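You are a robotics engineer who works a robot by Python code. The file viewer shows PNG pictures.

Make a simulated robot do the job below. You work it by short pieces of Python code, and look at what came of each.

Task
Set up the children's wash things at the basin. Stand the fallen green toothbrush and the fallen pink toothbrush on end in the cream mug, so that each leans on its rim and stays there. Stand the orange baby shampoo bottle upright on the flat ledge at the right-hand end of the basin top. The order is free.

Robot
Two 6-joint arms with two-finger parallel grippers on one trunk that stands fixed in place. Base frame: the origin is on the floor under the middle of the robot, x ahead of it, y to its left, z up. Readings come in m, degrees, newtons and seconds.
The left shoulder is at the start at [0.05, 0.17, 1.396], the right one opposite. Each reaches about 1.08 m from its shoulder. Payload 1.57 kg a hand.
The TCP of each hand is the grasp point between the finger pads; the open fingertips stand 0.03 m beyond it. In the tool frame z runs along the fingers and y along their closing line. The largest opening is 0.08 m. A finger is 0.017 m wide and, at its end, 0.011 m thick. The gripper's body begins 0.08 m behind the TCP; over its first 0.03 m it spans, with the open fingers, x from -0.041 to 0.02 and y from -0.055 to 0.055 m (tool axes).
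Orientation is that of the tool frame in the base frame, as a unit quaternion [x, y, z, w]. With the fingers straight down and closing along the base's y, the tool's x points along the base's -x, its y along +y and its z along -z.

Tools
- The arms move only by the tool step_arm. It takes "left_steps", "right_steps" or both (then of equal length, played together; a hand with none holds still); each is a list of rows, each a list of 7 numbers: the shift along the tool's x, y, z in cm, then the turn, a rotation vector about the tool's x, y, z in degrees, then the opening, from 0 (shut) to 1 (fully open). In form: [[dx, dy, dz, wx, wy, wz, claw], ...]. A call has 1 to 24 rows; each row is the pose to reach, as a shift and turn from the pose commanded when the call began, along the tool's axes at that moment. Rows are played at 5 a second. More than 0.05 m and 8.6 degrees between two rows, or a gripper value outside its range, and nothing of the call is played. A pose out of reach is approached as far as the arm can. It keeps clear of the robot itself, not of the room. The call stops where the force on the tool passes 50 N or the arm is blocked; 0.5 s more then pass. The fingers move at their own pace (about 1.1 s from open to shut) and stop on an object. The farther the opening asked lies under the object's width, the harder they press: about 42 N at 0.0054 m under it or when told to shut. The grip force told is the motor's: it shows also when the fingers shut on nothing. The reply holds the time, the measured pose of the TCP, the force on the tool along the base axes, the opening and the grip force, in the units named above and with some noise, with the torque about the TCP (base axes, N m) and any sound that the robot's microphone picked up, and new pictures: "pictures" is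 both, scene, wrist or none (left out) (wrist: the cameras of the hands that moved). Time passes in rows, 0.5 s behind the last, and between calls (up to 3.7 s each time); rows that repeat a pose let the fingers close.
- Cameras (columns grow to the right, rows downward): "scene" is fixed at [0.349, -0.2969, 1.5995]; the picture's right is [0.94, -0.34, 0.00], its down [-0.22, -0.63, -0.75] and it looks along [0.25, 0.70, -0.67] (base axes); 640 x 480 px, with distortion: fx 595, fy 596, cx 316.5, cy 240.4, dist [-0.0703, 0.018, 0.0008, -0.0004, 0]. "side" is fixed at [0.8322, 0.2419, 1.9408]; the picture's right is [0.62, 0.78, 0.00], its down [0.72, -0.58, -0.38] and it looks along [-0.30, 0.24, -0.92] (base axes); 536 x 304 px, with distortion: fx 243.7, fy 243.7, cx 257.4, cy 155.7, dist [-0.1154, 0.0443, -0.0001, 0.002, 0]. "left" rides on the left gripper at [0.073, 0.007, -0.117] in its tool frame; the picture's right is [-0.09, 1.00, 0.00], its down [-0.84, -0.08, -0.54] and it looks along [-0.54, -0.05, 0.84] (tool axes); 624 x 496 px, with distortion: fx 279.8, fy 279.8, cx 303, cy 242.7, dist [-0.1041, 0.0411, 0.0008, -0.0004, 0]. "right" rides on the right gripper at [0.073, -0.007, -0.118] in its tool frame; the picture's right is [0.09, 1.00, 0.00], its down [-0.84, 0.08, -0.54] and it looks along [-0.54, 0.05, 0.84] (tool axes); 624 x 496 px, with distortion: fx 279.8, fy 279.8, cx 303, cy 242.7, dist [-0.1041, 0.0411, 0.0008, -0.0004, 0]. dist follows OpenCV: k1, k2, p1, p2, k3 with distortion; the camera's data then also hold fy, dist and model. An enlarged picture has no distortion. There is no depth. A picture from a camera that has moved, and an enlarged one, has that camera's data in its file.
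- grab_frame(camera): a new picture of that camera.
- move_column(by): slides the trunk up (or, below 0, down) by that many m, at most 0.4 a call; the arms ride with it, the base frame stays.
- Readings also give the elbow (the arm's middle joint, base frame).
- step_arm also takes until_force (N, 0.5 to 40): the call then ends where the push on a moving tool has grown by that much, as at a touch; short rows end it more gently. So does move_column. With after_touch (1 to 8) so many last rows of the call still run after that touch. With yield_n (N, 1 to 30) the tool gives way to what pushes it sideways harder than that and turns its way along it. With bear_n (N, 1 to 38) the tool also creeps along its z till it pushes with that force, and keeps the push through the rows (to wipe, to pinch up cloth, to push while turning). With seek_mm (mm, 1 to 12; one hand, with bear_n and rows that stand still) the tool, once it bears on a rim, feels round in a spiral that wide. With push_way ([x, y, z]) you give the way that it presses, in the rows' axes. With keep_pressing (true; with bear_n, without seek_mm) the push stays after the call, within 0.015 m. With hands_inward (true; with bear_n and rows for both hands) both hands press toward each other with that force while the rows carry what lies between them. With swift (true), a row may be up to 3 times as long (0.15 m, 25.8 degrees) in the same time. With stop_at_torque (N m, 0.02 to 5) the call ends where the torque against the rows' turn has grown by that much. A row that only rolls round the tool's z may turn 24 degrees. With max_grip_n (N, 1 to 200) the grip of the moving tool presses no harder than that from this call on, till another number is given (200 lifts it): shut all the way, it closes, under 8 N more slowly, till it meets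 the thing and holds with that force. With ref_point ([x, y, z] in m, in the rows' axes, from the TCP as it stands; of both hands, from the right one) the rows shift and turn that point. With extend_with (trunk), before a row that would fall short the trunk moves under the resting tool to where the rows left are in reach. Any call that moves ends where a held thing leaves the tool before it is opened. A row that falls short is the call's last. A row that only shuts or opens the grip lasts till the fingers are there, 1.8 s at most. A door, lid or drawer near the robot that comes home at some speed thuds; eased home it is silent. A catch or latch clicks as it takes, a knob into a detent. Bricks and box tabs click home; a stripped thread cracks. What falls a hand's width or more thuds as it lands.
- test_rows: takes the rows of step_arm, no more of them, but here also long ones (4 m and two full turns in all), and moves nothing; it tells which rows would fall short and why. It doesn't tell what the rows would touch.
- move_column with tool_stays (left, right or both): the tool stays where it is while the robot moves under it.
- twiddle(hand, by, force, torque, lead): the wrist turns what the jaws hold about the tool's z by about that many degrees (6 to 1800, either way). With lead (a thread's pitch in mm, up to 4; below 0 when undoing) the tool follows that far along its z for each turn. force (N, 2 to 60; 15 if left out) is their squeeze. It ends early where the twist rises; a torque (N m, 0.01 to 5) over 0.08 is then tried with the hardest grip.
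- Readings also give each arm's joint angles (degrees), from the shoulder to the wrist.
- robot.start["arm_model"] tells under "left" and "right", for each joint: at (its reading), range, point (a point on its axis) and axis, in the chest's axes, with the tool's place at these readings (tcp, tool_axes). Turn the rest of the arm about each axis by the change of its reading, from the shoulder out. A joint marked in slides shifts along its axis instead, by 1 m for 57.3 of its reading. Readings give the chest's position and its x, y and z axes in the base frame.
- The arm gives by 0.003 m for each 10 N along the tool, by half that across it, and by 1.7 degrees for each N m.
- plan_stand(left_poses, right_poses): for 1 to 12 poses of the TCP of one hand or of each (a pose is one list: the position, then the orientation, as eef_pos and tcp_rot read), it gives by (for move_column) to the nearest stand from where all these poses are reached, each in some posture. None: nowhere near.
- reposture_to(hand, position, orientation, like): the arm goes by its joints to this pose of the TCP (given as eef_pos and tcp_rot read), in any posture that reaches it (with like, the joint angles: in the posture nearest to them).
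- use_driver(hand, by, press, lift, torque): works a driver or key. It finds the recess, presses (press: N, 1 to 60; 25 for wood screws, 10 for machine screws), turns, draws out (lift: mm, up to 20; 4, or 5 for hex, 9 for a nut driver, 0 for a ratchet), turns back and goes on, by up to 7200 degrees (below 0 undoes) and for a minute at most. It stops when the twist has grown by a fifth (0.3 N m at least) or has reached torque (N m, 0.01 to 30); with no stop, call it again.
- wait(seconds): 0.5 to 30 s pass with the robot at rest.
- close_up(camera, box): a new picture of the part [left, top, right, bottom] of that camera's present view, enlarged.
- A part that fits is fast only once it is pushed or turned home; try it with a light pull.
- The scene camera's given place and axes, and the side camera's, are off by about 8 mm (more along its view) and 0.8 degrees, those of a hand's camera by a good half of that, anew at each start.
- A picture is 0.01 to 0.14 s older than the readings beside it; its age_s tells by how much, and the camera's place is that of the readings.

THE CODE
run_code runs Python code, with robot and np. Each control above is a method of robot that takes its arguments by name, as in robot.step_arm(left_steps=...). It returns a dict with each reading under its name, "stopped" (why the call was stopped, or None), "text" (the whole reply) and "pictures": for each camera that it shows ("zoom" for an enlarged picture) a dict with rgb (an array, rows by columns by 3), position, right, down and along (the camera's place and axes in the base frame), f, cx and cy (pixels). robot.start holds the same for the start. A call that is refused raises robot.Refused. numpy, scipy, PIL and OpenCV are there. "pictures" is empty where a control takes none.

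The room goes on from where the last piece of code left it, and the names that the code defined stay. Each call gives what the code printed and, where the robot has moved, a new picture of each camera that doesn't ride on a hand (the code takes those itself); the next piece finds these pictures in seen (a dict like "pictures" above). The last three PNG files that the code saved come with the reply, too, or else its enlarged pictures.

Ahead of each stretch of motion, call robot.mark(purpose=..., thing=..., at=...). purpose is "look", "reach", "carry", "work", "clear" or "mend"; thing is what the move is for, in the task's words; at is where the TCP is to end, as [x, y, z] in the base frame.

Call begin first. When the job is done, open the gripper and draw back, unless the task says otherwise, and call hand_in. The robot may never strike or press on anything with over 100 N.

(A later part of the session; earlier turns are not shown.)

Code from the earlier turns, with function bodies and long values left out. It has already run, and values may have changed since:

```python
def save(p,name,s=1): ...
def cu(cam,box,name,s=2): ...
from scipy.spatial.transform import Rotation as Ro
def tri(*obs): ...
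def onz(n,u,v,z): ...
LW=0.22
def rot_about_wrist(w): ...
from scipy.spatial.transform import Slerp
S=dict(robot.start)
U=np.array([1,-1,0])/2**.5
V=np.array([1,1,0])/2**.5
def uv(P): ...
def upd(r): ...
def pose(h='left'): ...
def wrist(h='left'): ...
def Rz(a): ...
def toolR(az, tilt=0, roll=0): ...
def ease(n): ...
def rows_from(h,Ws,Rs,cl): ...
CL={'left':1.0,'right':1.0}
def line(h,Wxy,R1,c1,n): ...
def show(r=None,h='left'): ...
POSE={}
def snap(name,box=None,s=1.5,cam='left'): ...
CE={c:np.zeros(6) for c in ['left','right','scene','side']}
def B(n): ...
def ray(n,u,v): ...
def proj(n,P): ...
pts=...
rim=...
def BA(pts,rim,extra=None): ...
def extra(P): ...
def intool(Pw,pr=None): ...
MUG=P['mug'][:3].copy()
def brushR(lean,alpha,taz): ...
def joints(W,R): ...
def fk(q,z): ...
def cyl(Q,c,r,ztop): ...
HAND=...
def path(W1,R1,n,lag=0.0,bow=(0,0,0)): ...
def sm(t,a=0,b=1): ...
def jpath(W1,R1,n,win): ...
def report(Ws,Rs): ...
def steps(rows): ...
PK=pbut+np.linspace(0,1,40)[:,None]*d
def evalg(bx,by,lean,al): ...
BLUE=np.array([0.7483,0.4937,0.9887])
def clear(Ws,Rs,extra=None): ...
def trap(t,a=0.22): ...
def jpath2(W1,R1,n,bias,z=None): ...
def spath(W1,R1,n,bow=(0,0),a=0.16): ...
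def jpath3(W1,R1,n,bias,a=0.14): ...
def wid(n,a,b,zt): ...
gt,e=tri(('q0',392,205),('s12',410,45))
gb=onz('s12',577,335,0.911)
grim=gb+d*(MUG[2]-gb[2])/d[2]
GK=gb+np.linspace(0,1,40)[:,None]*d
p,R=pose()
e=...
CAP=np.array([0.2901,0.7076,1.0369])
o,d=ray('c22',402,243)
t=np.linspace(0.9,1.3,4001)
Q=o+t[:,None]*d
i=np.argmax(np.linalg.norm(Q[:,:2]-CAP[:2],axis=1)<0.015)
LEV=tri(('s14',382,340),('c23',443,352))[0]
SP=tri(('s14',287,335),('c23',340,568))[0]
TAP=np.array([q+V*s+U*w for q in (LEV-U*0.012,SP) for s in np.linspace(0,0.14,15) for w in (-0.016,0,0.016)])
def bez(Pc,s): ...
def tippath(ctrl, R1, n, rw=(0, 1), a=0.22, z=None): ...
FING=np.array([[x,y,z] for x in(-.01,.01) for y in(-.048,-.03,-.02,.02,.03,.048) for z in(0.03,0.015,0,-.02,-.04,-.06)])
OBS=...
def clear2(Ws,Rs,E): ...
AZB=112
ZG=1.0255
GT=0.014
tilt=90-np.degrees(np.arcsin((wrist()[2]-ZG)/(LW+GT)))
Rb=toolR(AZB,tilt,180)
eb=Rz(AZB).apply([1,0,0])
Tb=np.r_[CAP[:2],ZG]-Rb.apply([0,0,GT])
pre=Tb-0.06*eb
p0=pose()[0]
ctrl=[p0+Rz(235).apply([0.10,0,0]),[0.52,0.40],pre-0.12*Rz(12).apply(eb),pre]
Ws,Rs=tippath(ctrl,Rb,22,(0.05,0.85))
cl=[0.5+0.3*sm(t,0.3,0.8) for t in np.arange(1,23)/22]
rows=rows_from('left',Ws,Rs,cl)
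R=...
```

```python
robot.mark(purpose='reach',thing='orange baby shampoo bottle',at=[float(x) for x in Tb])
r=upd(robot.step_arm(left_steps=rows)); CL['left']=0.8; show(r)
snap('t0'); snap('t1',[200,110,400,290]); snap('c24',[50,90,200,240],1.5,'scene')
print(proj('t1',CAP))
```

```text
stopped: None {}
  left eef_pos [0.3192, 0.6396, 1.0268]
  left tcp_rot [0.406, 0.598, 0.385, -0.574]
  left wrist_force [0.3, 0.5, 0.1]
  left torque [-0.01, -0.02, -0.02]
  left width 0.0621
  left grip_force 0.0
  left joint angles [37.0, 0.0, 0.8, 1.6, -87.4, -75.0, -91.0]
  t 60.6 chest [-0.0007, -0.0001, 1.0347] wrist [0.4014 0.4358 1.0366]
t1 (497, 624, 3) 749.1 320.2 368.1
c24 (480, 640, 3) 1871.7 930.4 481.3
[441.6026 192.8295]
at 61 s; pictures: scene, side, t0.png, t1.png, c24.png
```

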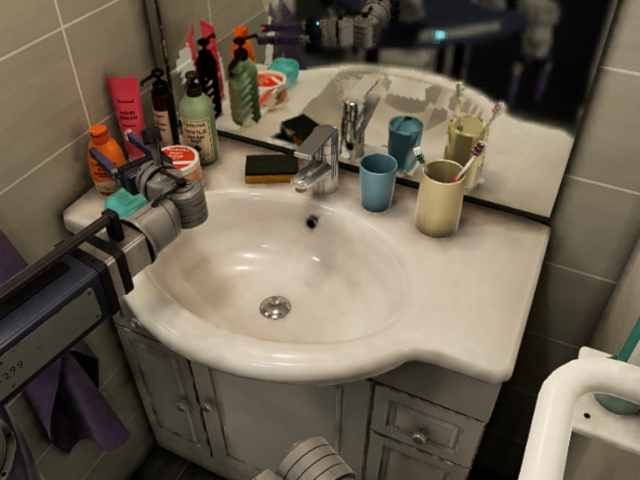

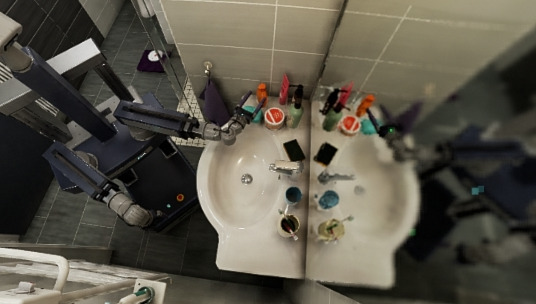

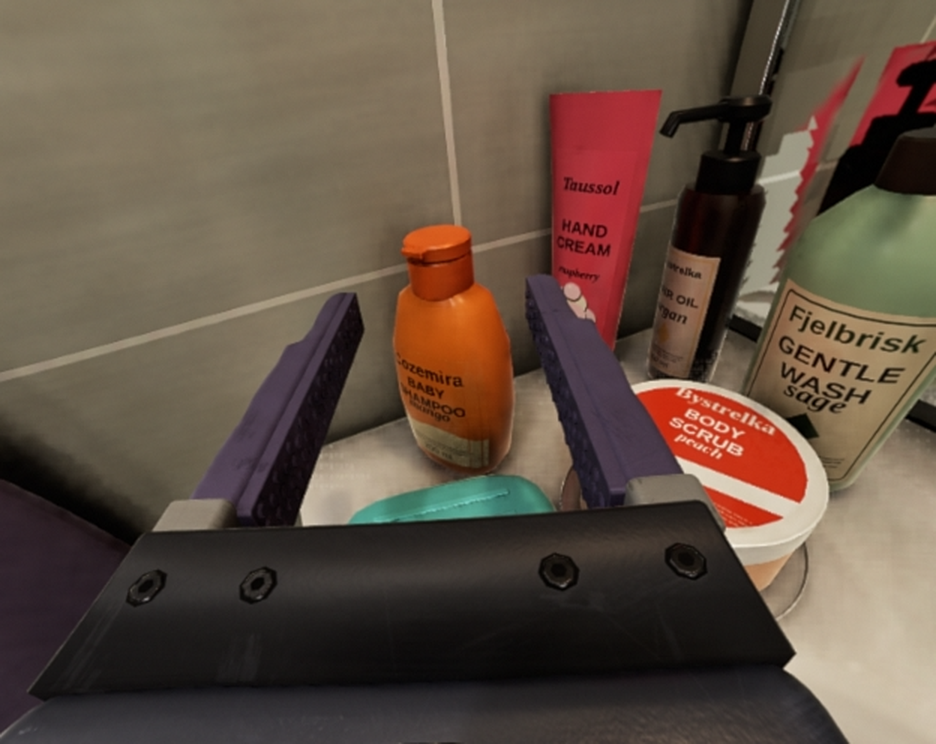

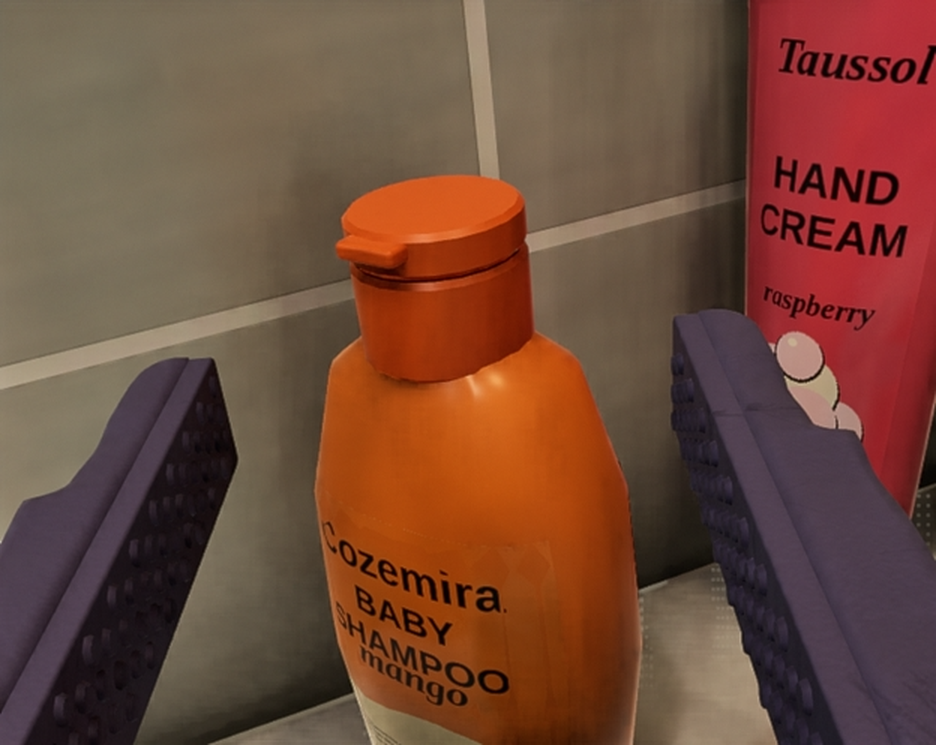

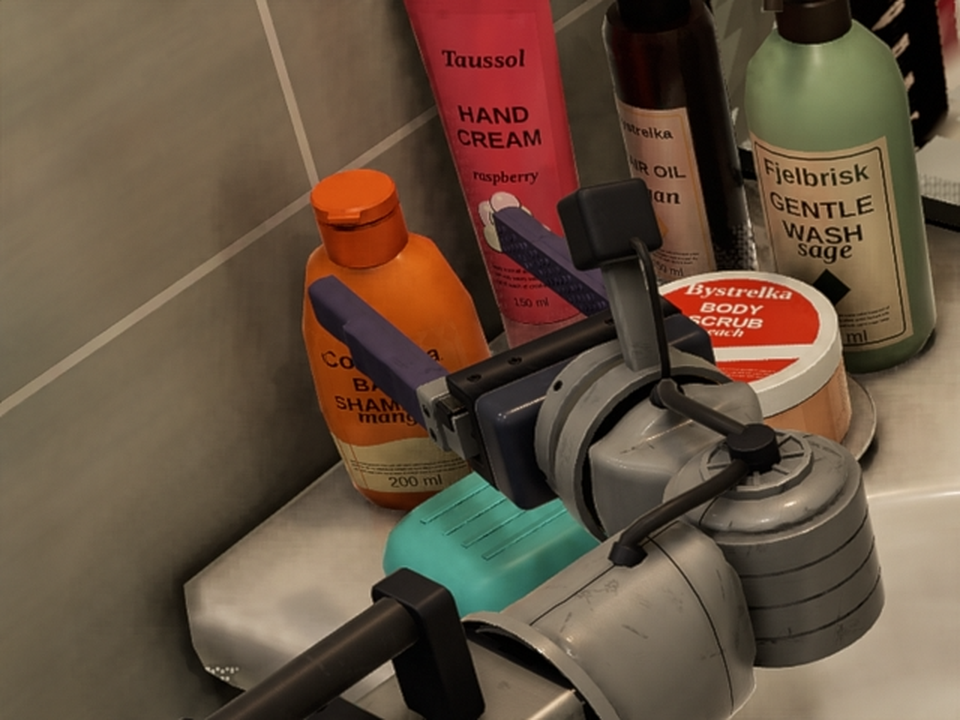

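```python
CE_old={k:v.copy() for k,v in CE.items()}
pts['cap']=[('s13',521,150),('c22',384,113),('t1',433,205)]
pts['tile']=[('s13',671,66),('c22',322,119),('t1',496,252)]
pts['tubeL']=[('s1',604,67),('c21',337,36),('t0',550,95)]
pts['tubeR']=[('s1',640,143),('c21',471,37),('t0',662,90)]
pts['h+']=[('t1',673,317),('c24',497,211)]; pts['h-']=[('t1',214,359),('c24',331,277)]
pt_,Rt_=POSE['t1']; extra0=extra
def extra2(P):
    res=extra0(P)
    for k,y in(('h+',0.0317),('h-',-0.0317)):
        res+=list((Rt_.inv().apply(P[k]-pt_)-[0.0078,y,0.03])/[0.001,0.0008,0.001])
    return res
P2=BA(pts,rim,extra2)
print([intool(P2[k]) for k in('cap','h+','h-')])
CAP=P2['cap']; o,d=ray('t1',440,381); t=np.linspace(0.15,0.3,4001); Q=o+t[:,None]*d; i=np.argmax(np.linalg.norm(Q[:,:2]-CAP[:2],axis=1)<0.0158); print('cap bottom',Q[i])
print('dia',np.linalg.norm(onz('t1',341,222,CAP[2]-.002)-onz('t1',525,200,CAP[2]-.002)))
```

```text
cost 1947.7428872079563
left [10.3906 20.1214 -5.845 ] [ 0.3435  0.5599 -0.5389]
right [ 9.6118  9.9069 -1.6396] [-0.9851  0.987  -0.0746]
scene [ -1.5627 -10.0889  34.2429] [-0.0852  0.3638 -2.1105]
side [ 5.1416 -7.4215 24.3135] [-0.8011  0.0751 -0.0321]
g_butt [0.811  0.3367 0.9314] [0.3354 0.8115 0.9314] [0.0005 0.0007 0.0014] [0.5398 0.2323 1.4998 0.9458 0.8308 0.8632]
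g_neck [0.7589 0.2554 0.9323] [0.356  0.7173 0.9323] [0.0005 0.0006 0.0013] [1.1346 1.1753 1.3797 0.8919 1.7741 1.5549]
g_head [0.7303 0.2104 0.937 ] [0.3676 0.6652 0.937 ] [0.0006 0.0007 0.0016] [1.8344 0.2306 0.5768 1.117 ]
p_butt [0.7979 0.1703 0.9356] [0.4437 0.6846 0.9356] [0.0007 0.0006 0.0016] [1.4794 1.7165 0.6707 0.2095]
p_neck [0.865  0.2401 0.9371] [0.4419 0.7814 0.9371] [0.0007 0.0006 0.0016] [1.5445 1.5479 0.2583 0.8943 1.2258]
p_head [0.9016 0.2775 0.9385] [0.4413 0.8338 0.9385] [0.0008 0.0007 0.0017] [1.4973 1.5506 0.7027 2.4197]
drain [0.5367 0.4206 0.7935] [0.0821 0.6769 0.7935] [0.0008 0.0014 0.0021] [1.3025 1.3025]
cap [0.2972 0.7039 1.0277] [-0.2876  0.7079  1.0277] [0.0009 0.0019 0.0011] [0.5556 1.4024 1.4228]
f+ [0.8758 0.2809 0.9585] [0.4207 0.8179 0.9585] [0.0005 0.0006 0.0008] [0.9317 0.9317]
f- [0.8692 0.2459 0.9788] [0.4407 0.7885 0.9788] [0.0005 0.0006 0.0008] [0.4114 0.4114]
tile [0.28   0.7698 0.9923] [-0.3464  0.7423  0.9923] [0.001  0.0023 0.0013] [0.5058 0.3218 0.328 ]
tubeL [0.3287 0.8    1.0776] [-0.3333  0.7982  1.0776] [0.0008 0.002  0.0009] [1.0078 2.7943 2.1868]
tubeR [0.3848 0.7792 1.0793] [-0.2789  0.823   1.0793] [0.0007 0.0019 0.0008] [0.5598 3.6828 4.1583]
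h+ [0.3437 0.6769 1.0266] [-0.2356  0.7217  1.0266] [0.0006 0.0009 0.0007] [2.9091 2.9091]
h- [0.2833 0.6522 1.0256] [-0.2608  0.6615  1.0256] [0.0006 0.0008 0.0007] [2.6574 2.6574]
mug [0.8255 0.4079 1.0326 0.0359] [0.0006 0.0007 0.0009 0.0002]
[array([0.004 , 0.0036, 0.0678]), array([0.0012, 0.0367, 0.0254]), array([-0.0002, -0.0285,  0.0251])]
cap bottom [0.3014 0.6887 0.9999]
dia 0.03250393424777052
at 61 s; pictures: none, as the robot has not moved
```

```python
for k in CE: CE[k]=CE_old[k].copy()
def extra2(P):
    res=[]
    for k,y,n in(('f+',0.0187,'b1'),('f-',-0.0187,'b1'),('h+',-0.0317,'t1'),('h-',0.0317,'t1')):
        q=intool(P[k],POSE[n]); res+=list((q-[0.0078,np.copysign(y,q[1]),0.03])/[0.001,0.0007,0.001])
    return res
P2=BA(pts,rim,extra2)
print([intool(P2[k]) for k in('cap','h+','h-')])
CAP=P2['cap']; o,d=ray('t1',440,381); t=np.linspace(0.15,0.3,4001); Q=o+t[:,None]*d; i=np.argmax(np.linalg.norm(Q[:,:2]-CAP[:2],axis=1)<0.0158); print('cap bottom',Q[i])
print('dia',np.linalg.norm(onz('t1',341,222,CAP[2]-.002)-onz('t1',525,200,CAP[2]-.002)))
```

```text
cost 36.980273541963456
left [3.8159 4.379  3.9485] [-0.2507  0.1788  0.2379]
right [1.5368 3.3197 0.7997] [-0.3581  0.1723 -0.0205]
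scene [0.5372 1.147  5.9485] [-0.236  -0.1221  0.0277]
side [0.0908 3.2345 1.9897] [-0.0176  0.1529  0.1295]
g_butt [0.8118 0.3338 0.9046] [0.3379 0.8101 0.9046] [0.0006 0.0007 0.0014] [0.5134 0.41   0.248  0.2608 0.8591 0.502 ]
g_neck [0.7567 0.2499 0.906 ] [0.3583 0.7118 0.906 ] [0.0005 0.0006 0.0014] [0.4324 0.844  0.5126 0.1576 0.5094 0.1158]
g_head [0.7265 0.2037 0.9105] [0.3696 0.6578 0.9105] [0.0006 0.0007 0.0016] [0.2798 0.4449 0.3018 0.3908]
p_butt [0.7972 0.1621 0.9044] [0.4491 0.6783 0.9044] [0.0007 0.0006 0.0016] [0.8568 0.3942 0.4361 0.4493]
p_neck [0.8678 0.2331 0.9052] [0.4488 0.7785 0.9052] [0.0007 0.0006 0.0016] [0.3505 0.5425 0.6758 0.8145 0.7356]
p_head [0.9072 0.2716 0.9067] [0.4494 0.8335 0.9067] [0.0008 0.0007 0.0017] [0.3752 0.4028 0.4676 0.6758]
drain [0.524  0.4233 0.7724] [0.0712 0.6699 0.7724] [0.0008 0.0014 0.0021] [0.2083 0.2083]
cap [0.289  0.7073 1.0358] [-0.2958  0.7045  1.0358] [0.0009 0.002  0.0011] [0.1032 0.1641 0.1779]
f+ [0.8612 0.26   0.9399] [0.4251 0.7928 0.9399] [0.0006 0.0006 0.0009] [0.2597 0.2597]
f- [0.8882 0.2335 0.94  ] [0.4629 0.7932 0.94  ] [0.0006 0.0006 0.0009] [0.5104 0.5104]
tile [0.2708 0.7752 0.9999] [-0.3567  0.7396  0.9999] [0.001  0.0023 0.0013] [0.0882 0.4393 0.3997]
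tubeL [0.3209 0.8072 1.0833] [-0.3438  0.7977  1.0833] [0.0007 0.0021 0.0009] [0.4492 0.4426 0.6072]
tubeR [0.3771 0.7863 1.0835] [-0.2893  0.8227  1.0835] [0.0006 0.0019 0.0009] [0.4683 0.3042 0.2484]
h+ [0.3374 0.6791 1.0324] [-0.2416  0.7188  1.0324] [0.0005 0.0009 0.0007] [0.9451 0.9451]
h- [0.2776 0.6556 1.0322] [-0.2672  0.6599  1.0322] [0.0006 0.0008 0.0007] [0.0599 0.0599]
mug [0.8263 0.4026 1.0153 0.0367] [0.0006 0.0007 0.0009 0.0002]
[array([ 0.0123, -0.0027,  0.0736]), array([0.0072, 0.0316, 0.0295]), array([ 0.0066, -0.0326,  0.0301])]
cap bottom [0.2935 0.6922 1.0111]
dia 0.03142216850860366
at 61 s; pictures: none, as the robot has not moved
```

```python
ZG=1.0228; GT=0.012
tilt=90-np.degrees(np.arcsin((wrist()[2]-ZG)/(LW+GT))); Rbo=toolR(AZB,tilt,180)
Tb=np.r_[CAP[:2],ZG]-Rbo.apply([0,0,GT]); Wb=Tb-Rbo.apply([0,0,LW]); print(tilt,Tb,clear2([Wb],[Rbo],FING))
robot.mark(purpose='reach',thing='orange baby shampoo bottle',at=[float(x) for x in Tb])
r=upd(robot.step_arm(left_steps=line('left',Wb[:2],Rbo,0.65,6))); CL['left']=0.65; show(r)
print(intool(CAP))
snap('u1',[200,110,400,290]); snap('s15',[240,72,290,122],2,'side')
```

```text
86.57968484796866 [0.2935 0.6962 1.0235] {'jar': (0.027, 0), 'soap': (0.04, 0), 'tube': (0.029, 0), 'pump': (0.093, 0), 'blue': (0.34, 0), 'mug': (0.441, 0), 'tap': (0.218, 0), 'green': (0.429, 0), 'pink': (0.467, 0), 'wall': (0.018, 0), 'ext': (0.458, 0), 'pitch': (-67.266, 0)}
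stopped: None {}
  left eef_pos [0.2939, 0.6948, 1.0227]
  left tcp_rot [0.405, 0.604, 0.385, -0.568]
  left wrist_force [-0.9, -0.3, -0.6]
  left torque [0.01, -0.01, -0.01]
  left width 0.0535
  left grip_force 0.1
  left joint angles [44.6, 0.0, 1.2, 2.1, -86.4, -67.4, -91.1]
  t 62.2 chest [-0.0007, 0.0, 1.0347] wrist [0.3763 0.4912 1.0355]
[0.0139 0.0002 0.0127]
u1 (497, 624, 3) 749.1 320.2 368.1
s15 (306, 536, 3) 1458.9 222.3 508.4
at 62 s; pictures: scene, side, u1.png, s15.png
```

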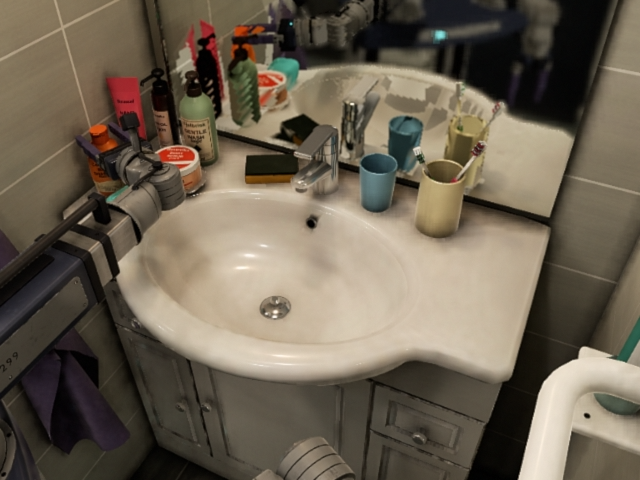

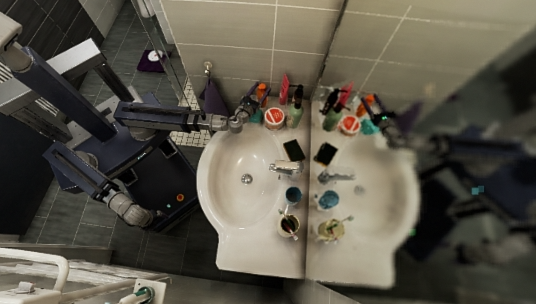

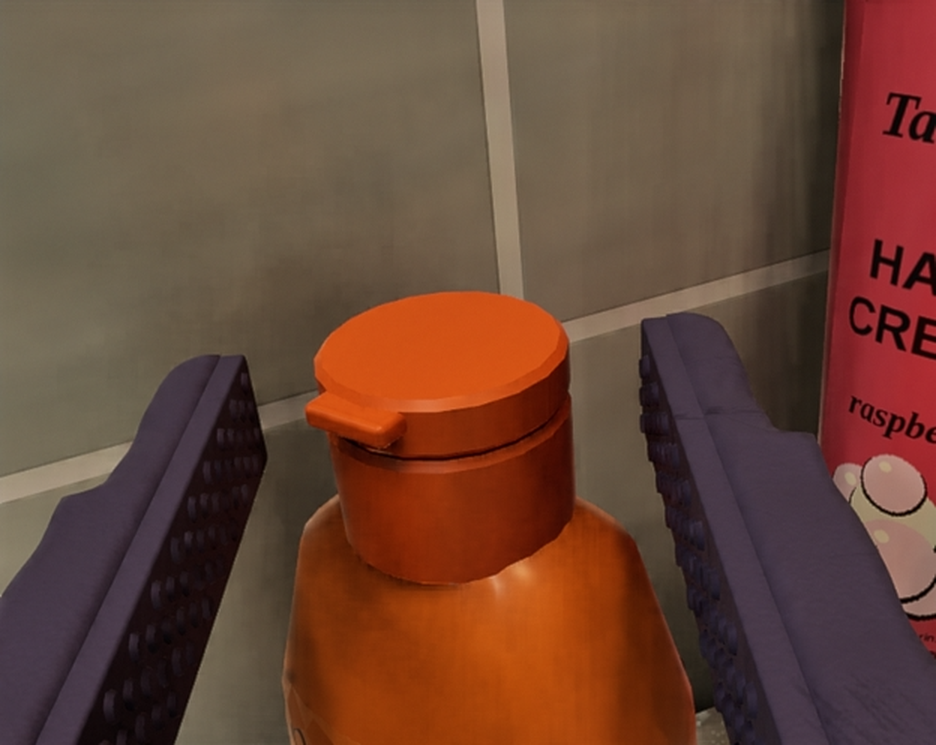

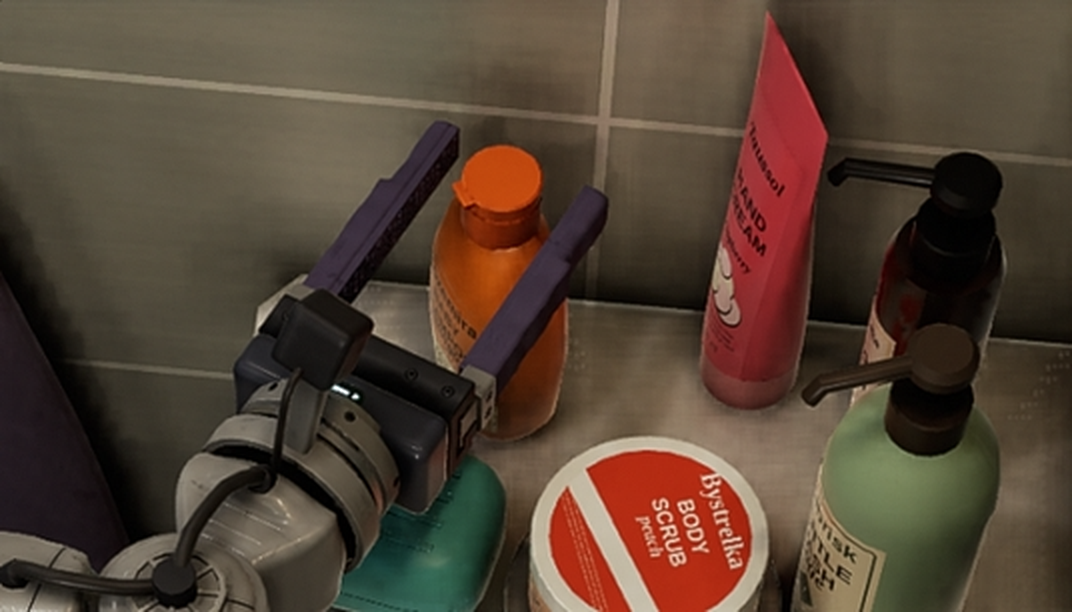

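```python
r=upd(robot.step_arm(left_steps=[[0,0,0,0,0,0,0]],max_grip_n=30)); CL['left']=0; show(r)
PG=pose(); snap('v1',[200,110,400,350])
PL=0.405*U+0.745*V
if 0.025<S['left_width']<0.035:
    robot.mark(purpose='carry',thing='orange baby shampoo bottle',at=[float(PL[0]-0.009),float(PL[1]-0.007),1.023])
    r=upd(robot.move_column(by=0.085)); show(r)
snap('v2',[200,110,400,350]); snap('s16',[235,62,295,132],2,'side')
```

```text
stopped: None {}
  left eef_pos [0.2946, 0.6955, 1.0214]
  left tcp_rot [0.406, 0.605, 0.384, -0.568]
  left wrist_force [1.1, 0.4, 1.2]
  left torque [0.03, -0.02, 0.01]
  left width 0.03
  left grip_force 24.6
  left joint angles [44.5, 0.0, 1.2, 2.0, -86.3, -67.4, -91.2]
  t 64.6 chest [-0.0006, 0.0, 1.0347] wrist [0.3771 0.492  1.0348]
v1 (497, 624, 3) 561.1 318.1 275.7
stopped: None {}
  left eef_pos [0.2937, 0.6954, 1.1083]
  left tcp_rot [0.407, 0.604, 0.384, -0.568]
  left wrist_force [-0.3, 0.5, -1.5]
  left torque [-0.02, -0.01, 0.03]
  left width 0.03
  left grip_force 24.9
  left joint angles [44.6, 0.0, 1.2, 2.0, -86.2, -67.5, -91.3]
  t 66.2 chest [-0.0004, 0.0014, 1.12] wrist [0.3758 0.4917 1.1216]
v2 (497, 624, 3) 561.1 318.1 275.7
s16 (306, 536, 3) 1040.3 235.2 407.4
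at 66 s; pictures: scene, side, v1.png, v2.png, s16.png
```

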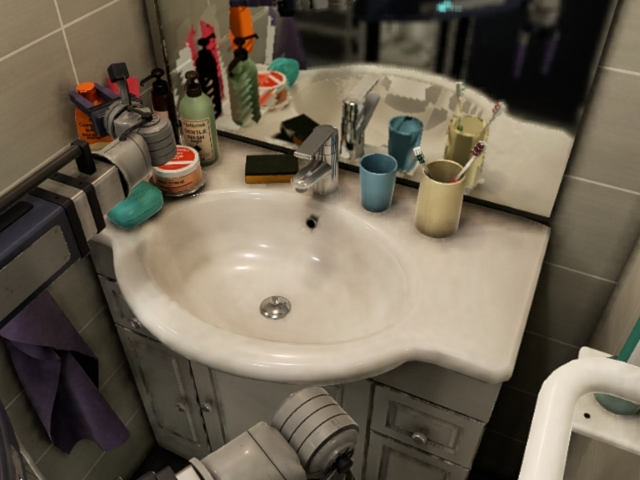

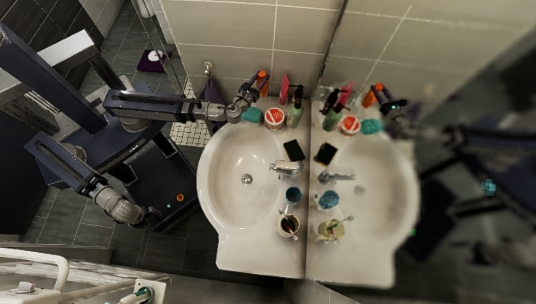

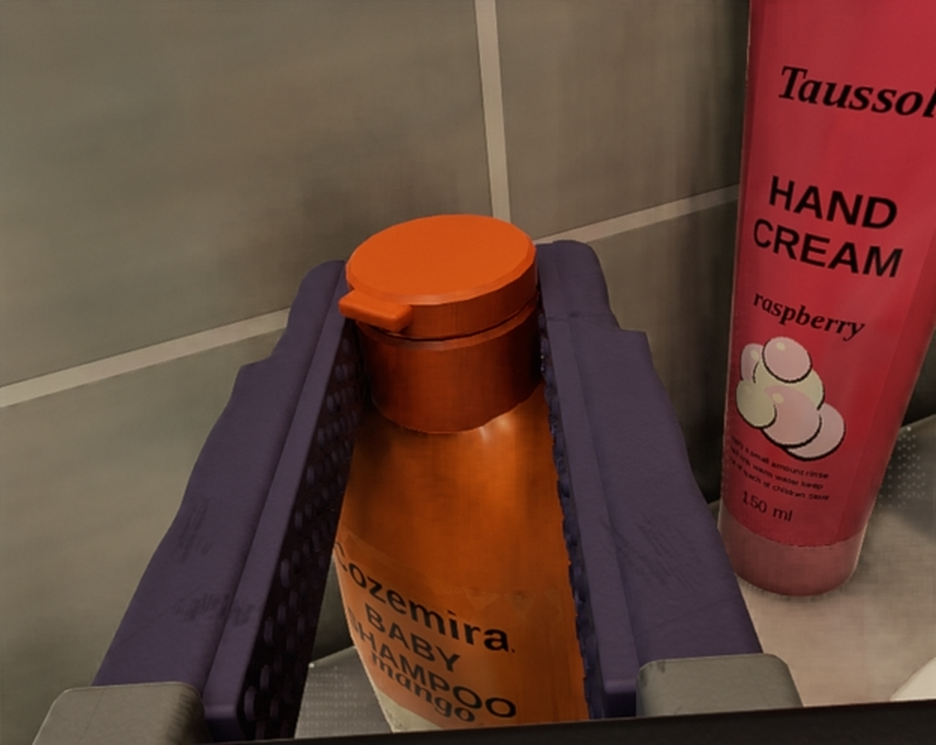

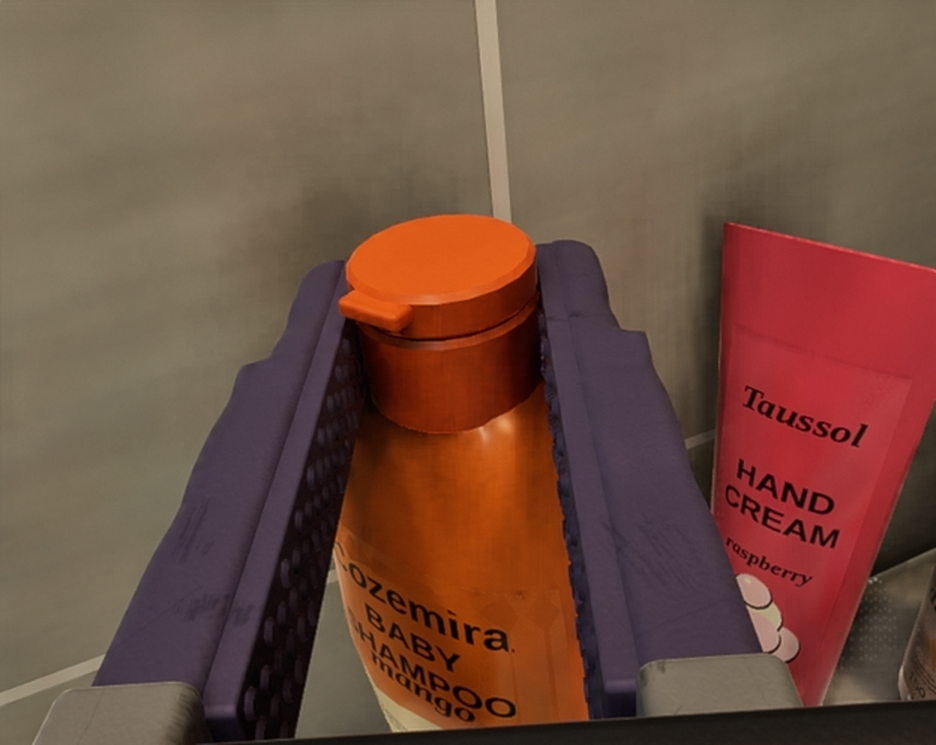

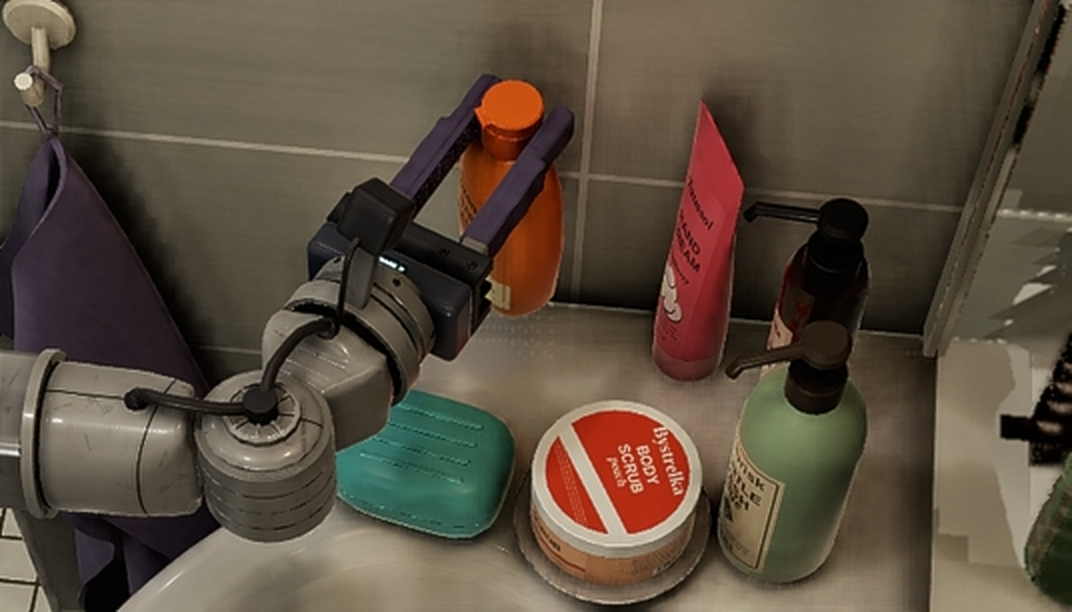

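```python
p,R=pose(); cb=p+R.apply([0,0,0.0127])
BOT=np.array([intool(np.r_[cb[:2]+0.035*np.array([np.cos(a),np.sin(a)]),z]) for a in np.arange(0,6.28,0.52) for z in np.linspace(p[2]-0.123,p[2]-0.02,6)])
Rpl=Rz(-74)*R; Tpl=PL-np.r_[Rpl.apply([0,0,0.0127])[:2],0]
ctrl=[-0.15*U+0.62*V,0.25*U+0.62*V,Tpl]
Ws,Rs=tippath(ctrl,Rpl,24,(0.12,1.0),a=0.25); print(clear2(Ws,Rs,BOT))
rows=rows_from('left',Ws,Rs,[0]*24); print(steps(rows),robot.test_rows(left_steps=rows)['text'])
for W,R_ in zip(Ws,Rs): print(W[:2],uv(W+R_.apply([0,0,0.2327])),joints(W,R_))
```

```text
{'jar': (0.032, 4), 'soap': (0.038, 4), 'tube': (0.047, 0), 'pump': (0.103, 0), 'blue': (0.138, 15), 'mug': (0.087, 20), 'tap': (0.079, 12), 'green': (0.104, 17), 'pink': (0.117, 23), 'wall': (0.025, 0), 'ext': (0.42, 10), 'pitch': (-85.514, 8)}
(np.float64(3.8918517029344684), np.float64(6.805432649566468)) every row is in reach
[0.3771 0.487 ] [-0.2915  0.7019  1.1075] [ 44.1567   0.4551 -86.2639 -67.8513 -91.3231]
[0.3804 0.4765] [-0.2817  0.6968  1.1075] [ 42.9      0.4502 -86.2961 -69.1054 -91.2354]
[0.3865 0.4604] [-0.266   0.6897  1.1075] [ 40.8371   0.444  -86.3439 -71.164  -91.0946]
[0.3963 0.439 ] [-0.244   0.6816  1.1075] [ 37.892    0.4381 -86.4022 -74.1032 -90.8995]
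[0.4104 0.413 ] [-0.2156  0.6731  1.1075] [ 34.0337   0.4341 -86.4618 -77.9374 -90.6531]
[0.4252 0.381 ] [-0.1806  0.6654  1.1075] [ 29.3888   0.4299 -86.5006 -81.4072 -90.4363]
[0.439  0.3461] [-0.142   0.6592  1.1075] [ 24.3921   0.4265 -86.5209 -84.0011 -90.2768]
[0.4501 0.3116] [-0.103   0.6552  1.1075] [ 19.518    0.4238 -86.5286 -85.3634 -90.1938]
[0.4584 0.2781] [-0.0637  0.6528  1.1075] [ 14.8538   0.4219 -86.5293 -85.5142 -90.1846]
[0.4642 0.2467] [-0.0241  0.652   1.1075] [ 10.5011   0.4207 -86.5239 -84.4971 -90.2465]
[0.4683 0.2181] [0.0158 0.6526 1.1075] [  6.565    0.4204 -86.5092 -82.3849 -90.376 ]
[0.4715 0.1931] [0.0558 0.6544 1.1075] [  3.1389   0.4215 -86.4785 -79.2883 -90.5681]
[0.475  0.1721] [0.0959 0.6575 1.1075] [  0.2864   0.4244 -86.4238 -75.3654 -90.8174]
[0.4801 0.1552] [0.136  0.6617 1.1075] [ -1.9733   0.4298 -86.3366 -70.8287 -91.1173]
[0.488  0.1419] [0.1759 0.6673 1.1075] [ -3.6733   0.4383 -86.2104 -65.9438 -91.4594]
[0.4995 0.1316] [0.2156 0.6742 1.1075] [ -4.8946   0.4505 -86.0438 -61.0157 -91.8322]
[0.5153 0.1232] [0.2548 0.6827 1.1075] [ -5.7473   0.4671 -85.843  -56.3624 -92.2183]
[0.5358 0.1161] [0.2933 0.6932 1.1075] [ -6.3431   0.4882 -85.6241 -52.2783 -92.5933]
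[0.5588 0.11  ] [0.3279 0.7049 1.1075] [ -6.7366   0.5118 -85.4289 -49.2251 -92.9018]
[0.5808 0.1052] [0.3557 0.7166 1.1075] [ -6.9708   0.5342 -85.2895 -47.2995 -93.1112]
[0.6001 0.1016] [0.3768 0.7272 1.1075] [ -7.0917   0.5537 -85.202  -46.1817 -93.2389]
[0.6153 0.0993] [0.3918 0.736  1.1075] [ -7.1346   0.5691 -85.1532 -45.5858 -93.3089]
[0.6255 0.098 ] [0.401  0.7422 1.1075] [ -7.1362   0.5794 -85.1294 -45.301  -93.3429]
[0.6301 0.0975] [0.405  0.745  1.1075] [ -7.1294   0.584  -85.1207 -45.1988 -93.3552]
at 66 s; pictures: scene, side
```

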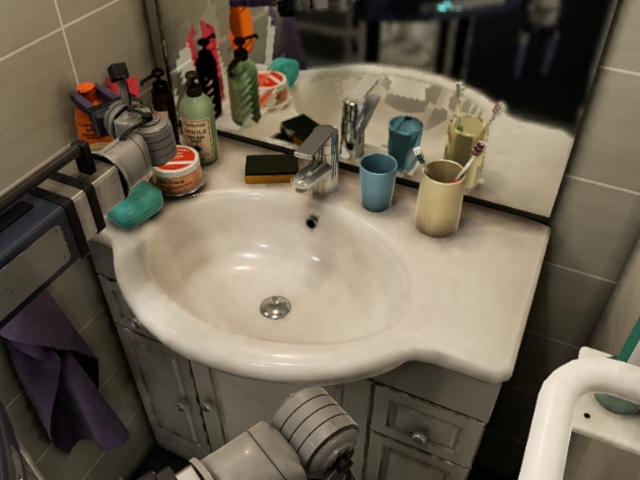

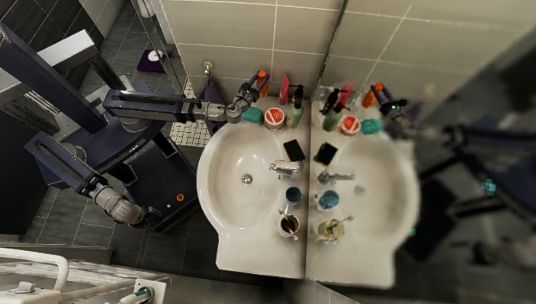

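```python
r=upd(robot.step_arm(left_steps=rows)); show(r)
p,R=pose(); up=PG[1].inv().apply([0,0,1]); tl=np.degrees(np.arccos(R.apply(up)[2])); print('tilt',tl,uv(p+R.apply([0,0,0.0127])))
if r['stopped'] is None and tl<2 and S['left_width']>0.027:
    r=upd(robot.move_column(by=float(1.030-p[2]))); show(r)
    r=upd(robot.move_column(by=float(1.019-pose()[0][2]),until_force=2.5)); show(r)
snap('w1',[200,110,400,350]); snap('c25',[390,130,570,340],1.5,'scene'); snap('s17',[215,200,325,290],2,'side')
```

```text
stopped: None {}
  left eef_pos [0.8037, 0.2328, 1.109]
  left tcp_rot [0.687, 0.237, 0.65, -0.222]
  left wrist_force [-0.4, 0.2, -2.0]
  left torque [-0.02, 0.02, 0.0]
  left width 0.03
  left grip_force 24.9
  left joint angles [-7.1, 0.0, 5.0, 5.6, -85.5, -45.2, -93.0]
  t 72.2 chest [0.0001, -0.0004, 1.1202] wrist [0.6304 0.0979 1.1214]
tilt 0.25135088353984864 [0.4053 0.7455 1.1083]
stopped: None {}
  left eef_pos [0.8038, 0.2336, 1.0289]
  left tcp_rot [0.688, 0.238, 0.648, -0.223]
  left wrist_force [-0.2, -0.6, -1.8]
  left torque [-0.04, 0.06, -0.01]
  left width 0.03
  left grip_force 25.2
  left joint angles [-7.1, 0.0, 5.0, 5.6, -85.3, -45.1, -93.2]
  t 73.7 chest [-0.0003, -0.0009, 1.0419] wrist [0.6309 0.0982 1.0422]
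stopped: the force on the tool changed by as much as was asked; the commanded pose is now the measured one {}
  left eef_pos [0.8043, 0.2324, 1.0226]
  left tcp_rot [0.688, 0.238, 0.648, -0.224]
  left wrist_force [-0.4, 0.0, -2.3]
  left torque [0.06, 0.0, 0.01]
  left width 0.03
  left grip_force 25.2
  left joint angles [-7.1, 0.0, 5.0, 5.7, -85.3, -45.2, -93.3]
  t 75.0 chest [-0.0005, 0.001, 1.0352] wrist [0.6316 0.0967 1.0358]
w1 (497, 624, 3) 561.1 318.1 275.7
c25 (480, 640, 3) 1341.5 -53.4 252.6
s17 (306, 536, 3) 783.3 226.2 -143.0
at 75 s; pictures: scene, side, w1.png, c25.png, s17.png
```

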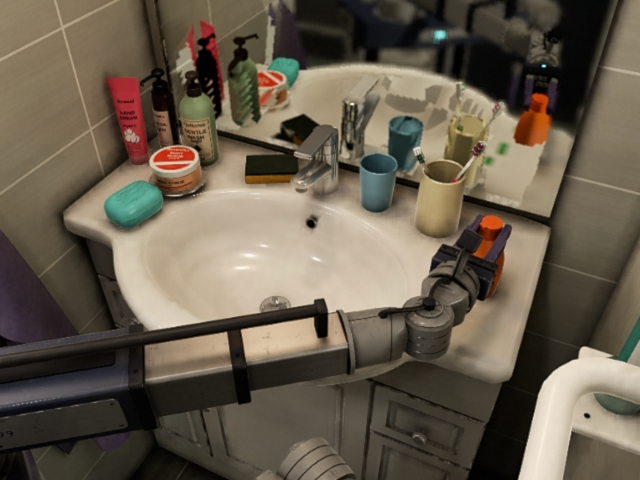

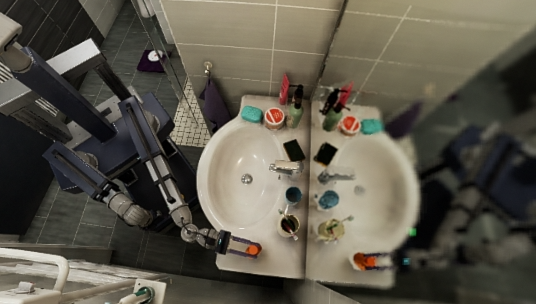

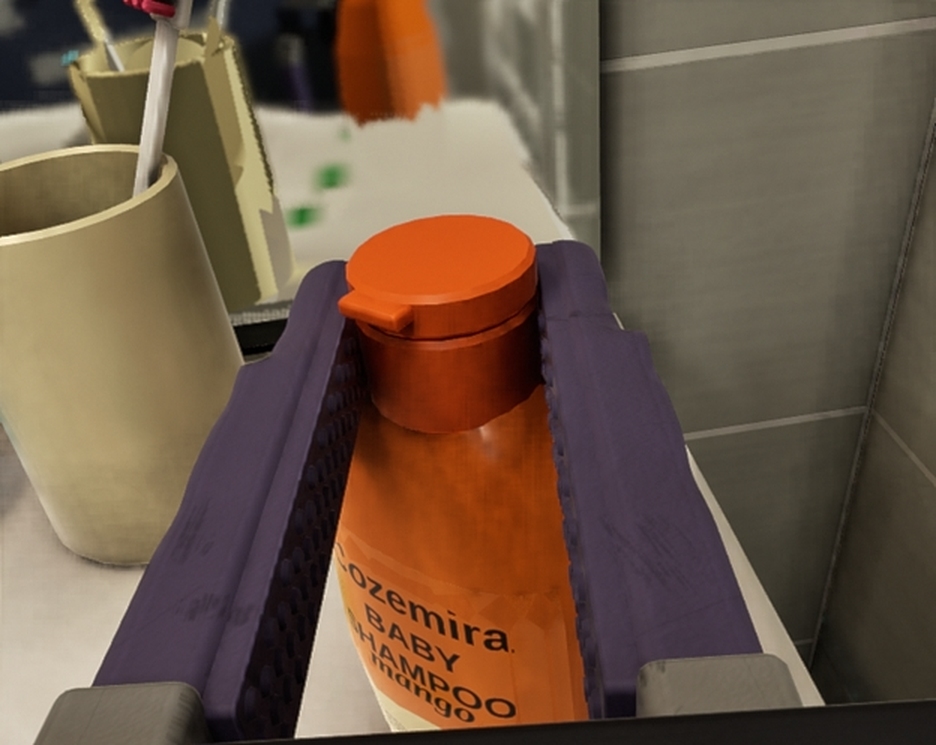

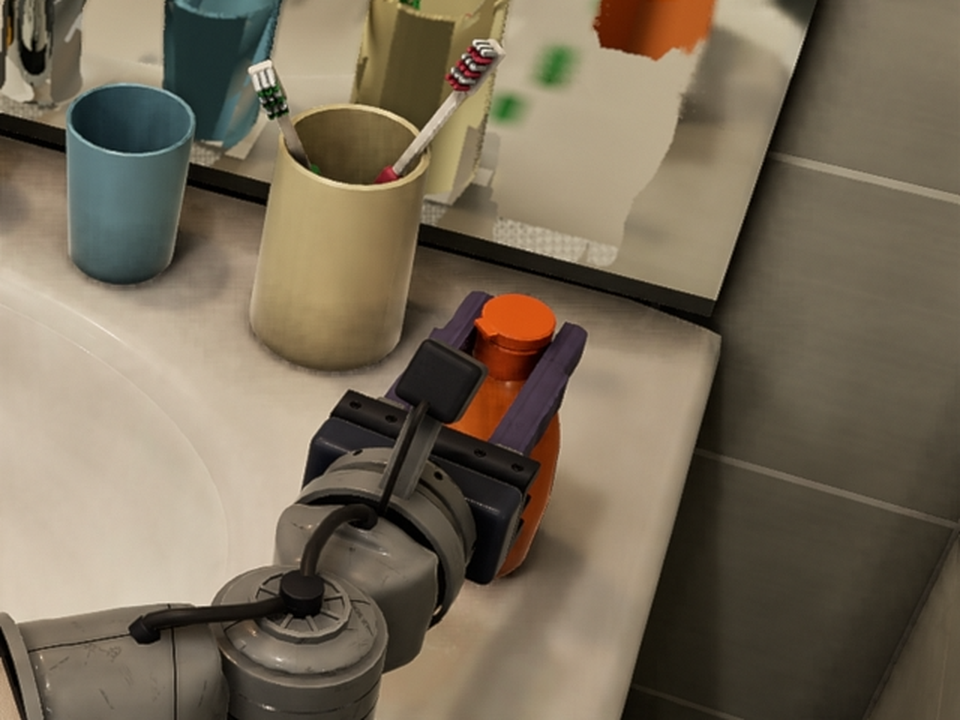

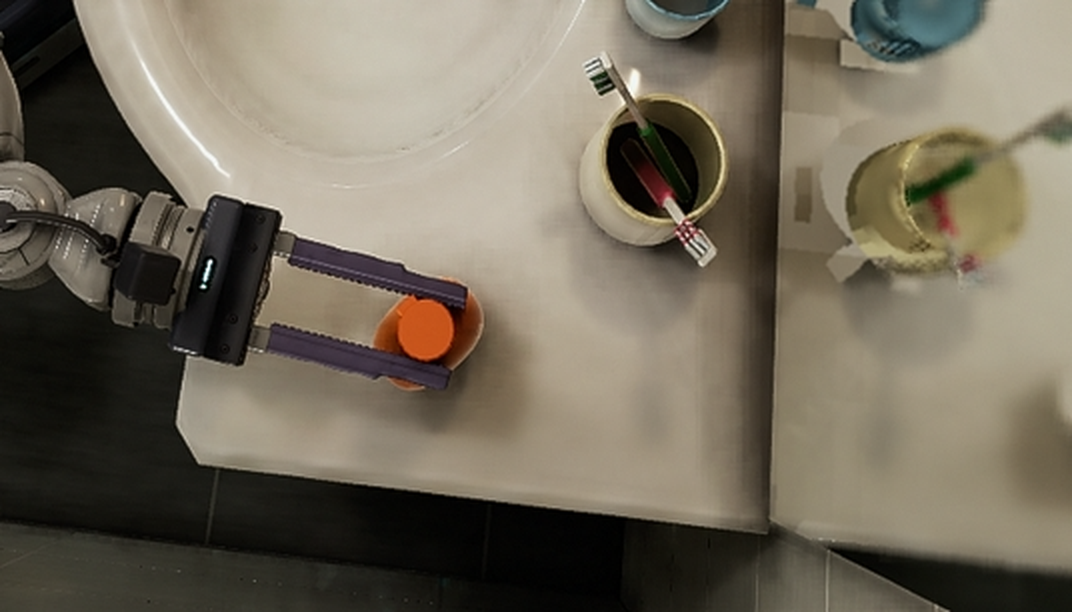

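```python
p0,R=pose(); W0=wrist(); end=np.array([0.660,0.258,p0[2]])
Ws,Rs=tippath([p0+Rz(212).apply([0.07,0,0]),end],R,9,a=0.35)
Ws=[W0]*5+Ws; Rs=[R]*5+Rs; cl=[0.42,0.5,0.62,0.8,1.0]+[1.0]*9
rows=rows_from('left',Ws,Rs,cl); print(clear2(Ws,Rs,FING),steps(rows)); t=robot.test_rows(left_steps=rows)['text']; print(t)
for W in Ws[5:10]: print(intool(p0+R.apply([0,0,0.0127]),(W+R.apply([0,0,LW]),R)))
if t.startswith('every'):
    robot.mark(purpose='clear',thing='orange baby shampoo bottle',at=[float(x) for x in end])
    r=upd(robot.step_arm(left_steps=rows)); CL['left']=1; show(r); print(r['text'][-400:])
snap('x0'); snap('c26',[390,130,570,340],1.5,'scene'); snap('s18',[225,200,325,280],2,'side')
```

```text
{'jar': (0.396, 13), 'soap': (0.38, 13), 'tube': (0.539, 13), 'pump': (0.421, 13), 'blue': (0.17, 13), 'mug': (0.078, 0), 'tap': (0.178, 13), 'green': (0.118, 0), 'pink': (0.113, 0), 'wall': (0.565, 13), 'ext': (0.439, 13), 'pitch': (-47.655, 8)} (np.float64(2.6124734314810363), np.float64(0.0))
every row is in reach
[0.0003 0.0007 0.0177]
[0.0011 0.0036 0.0303]
[0.0022 0.0122 0.0494]
[0.0034 0.0286 0.0695]
[0.0043 0.0493 0.0854]
stopped: None {}
  left eef_pos [0.6597, 0.2579, 1.0235]
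  left tcp_rot [0.689, 0.237, 0.648, -0.222]
  left wrist_force [0.3, 0.4, -0.3]
  left torque [0.01, 0.02, 0.0]
  left width 0.0801
  left grip_force 0.1
  left joint angles [-6.2, 0.0, 0.8, 1.5, -85.0, -44.3, -93.5]
  t 79.8 chest [-0.0008, 0.0009, 1.0352] wrist [0.4864 0.123  1.0371]
ght_torque: [0.01, -0.03, 0.02]
right_width: 0.08
right_grip_force: 0.1
right_joint angles: [-18.6, 0.0, 0.1, 0.7, 0.0, -90.1, 18.7]
right_elbow: [0.3478, -0.0727, 1.0344]
left joints allow a turn about the tool's z of: [70.0, -260.0]
trunk travel left (down, up): [-0.541, 0.429]
chest position: [-0.0008, 0.0009, 1.0352]
chest axes: [[1.0, 0.0, -0.0001], [0.0, 1.0, -0.0001], [0.0001, 0.0001, 1.0]]
c26 (480, 640, 3) 1341.5 -53.4 252.6
s18 (306, 536, 3) 885.2 202.0 -161.7
at 80 s; pictures: scene, side, x0.png, c26.png, s18.png
```

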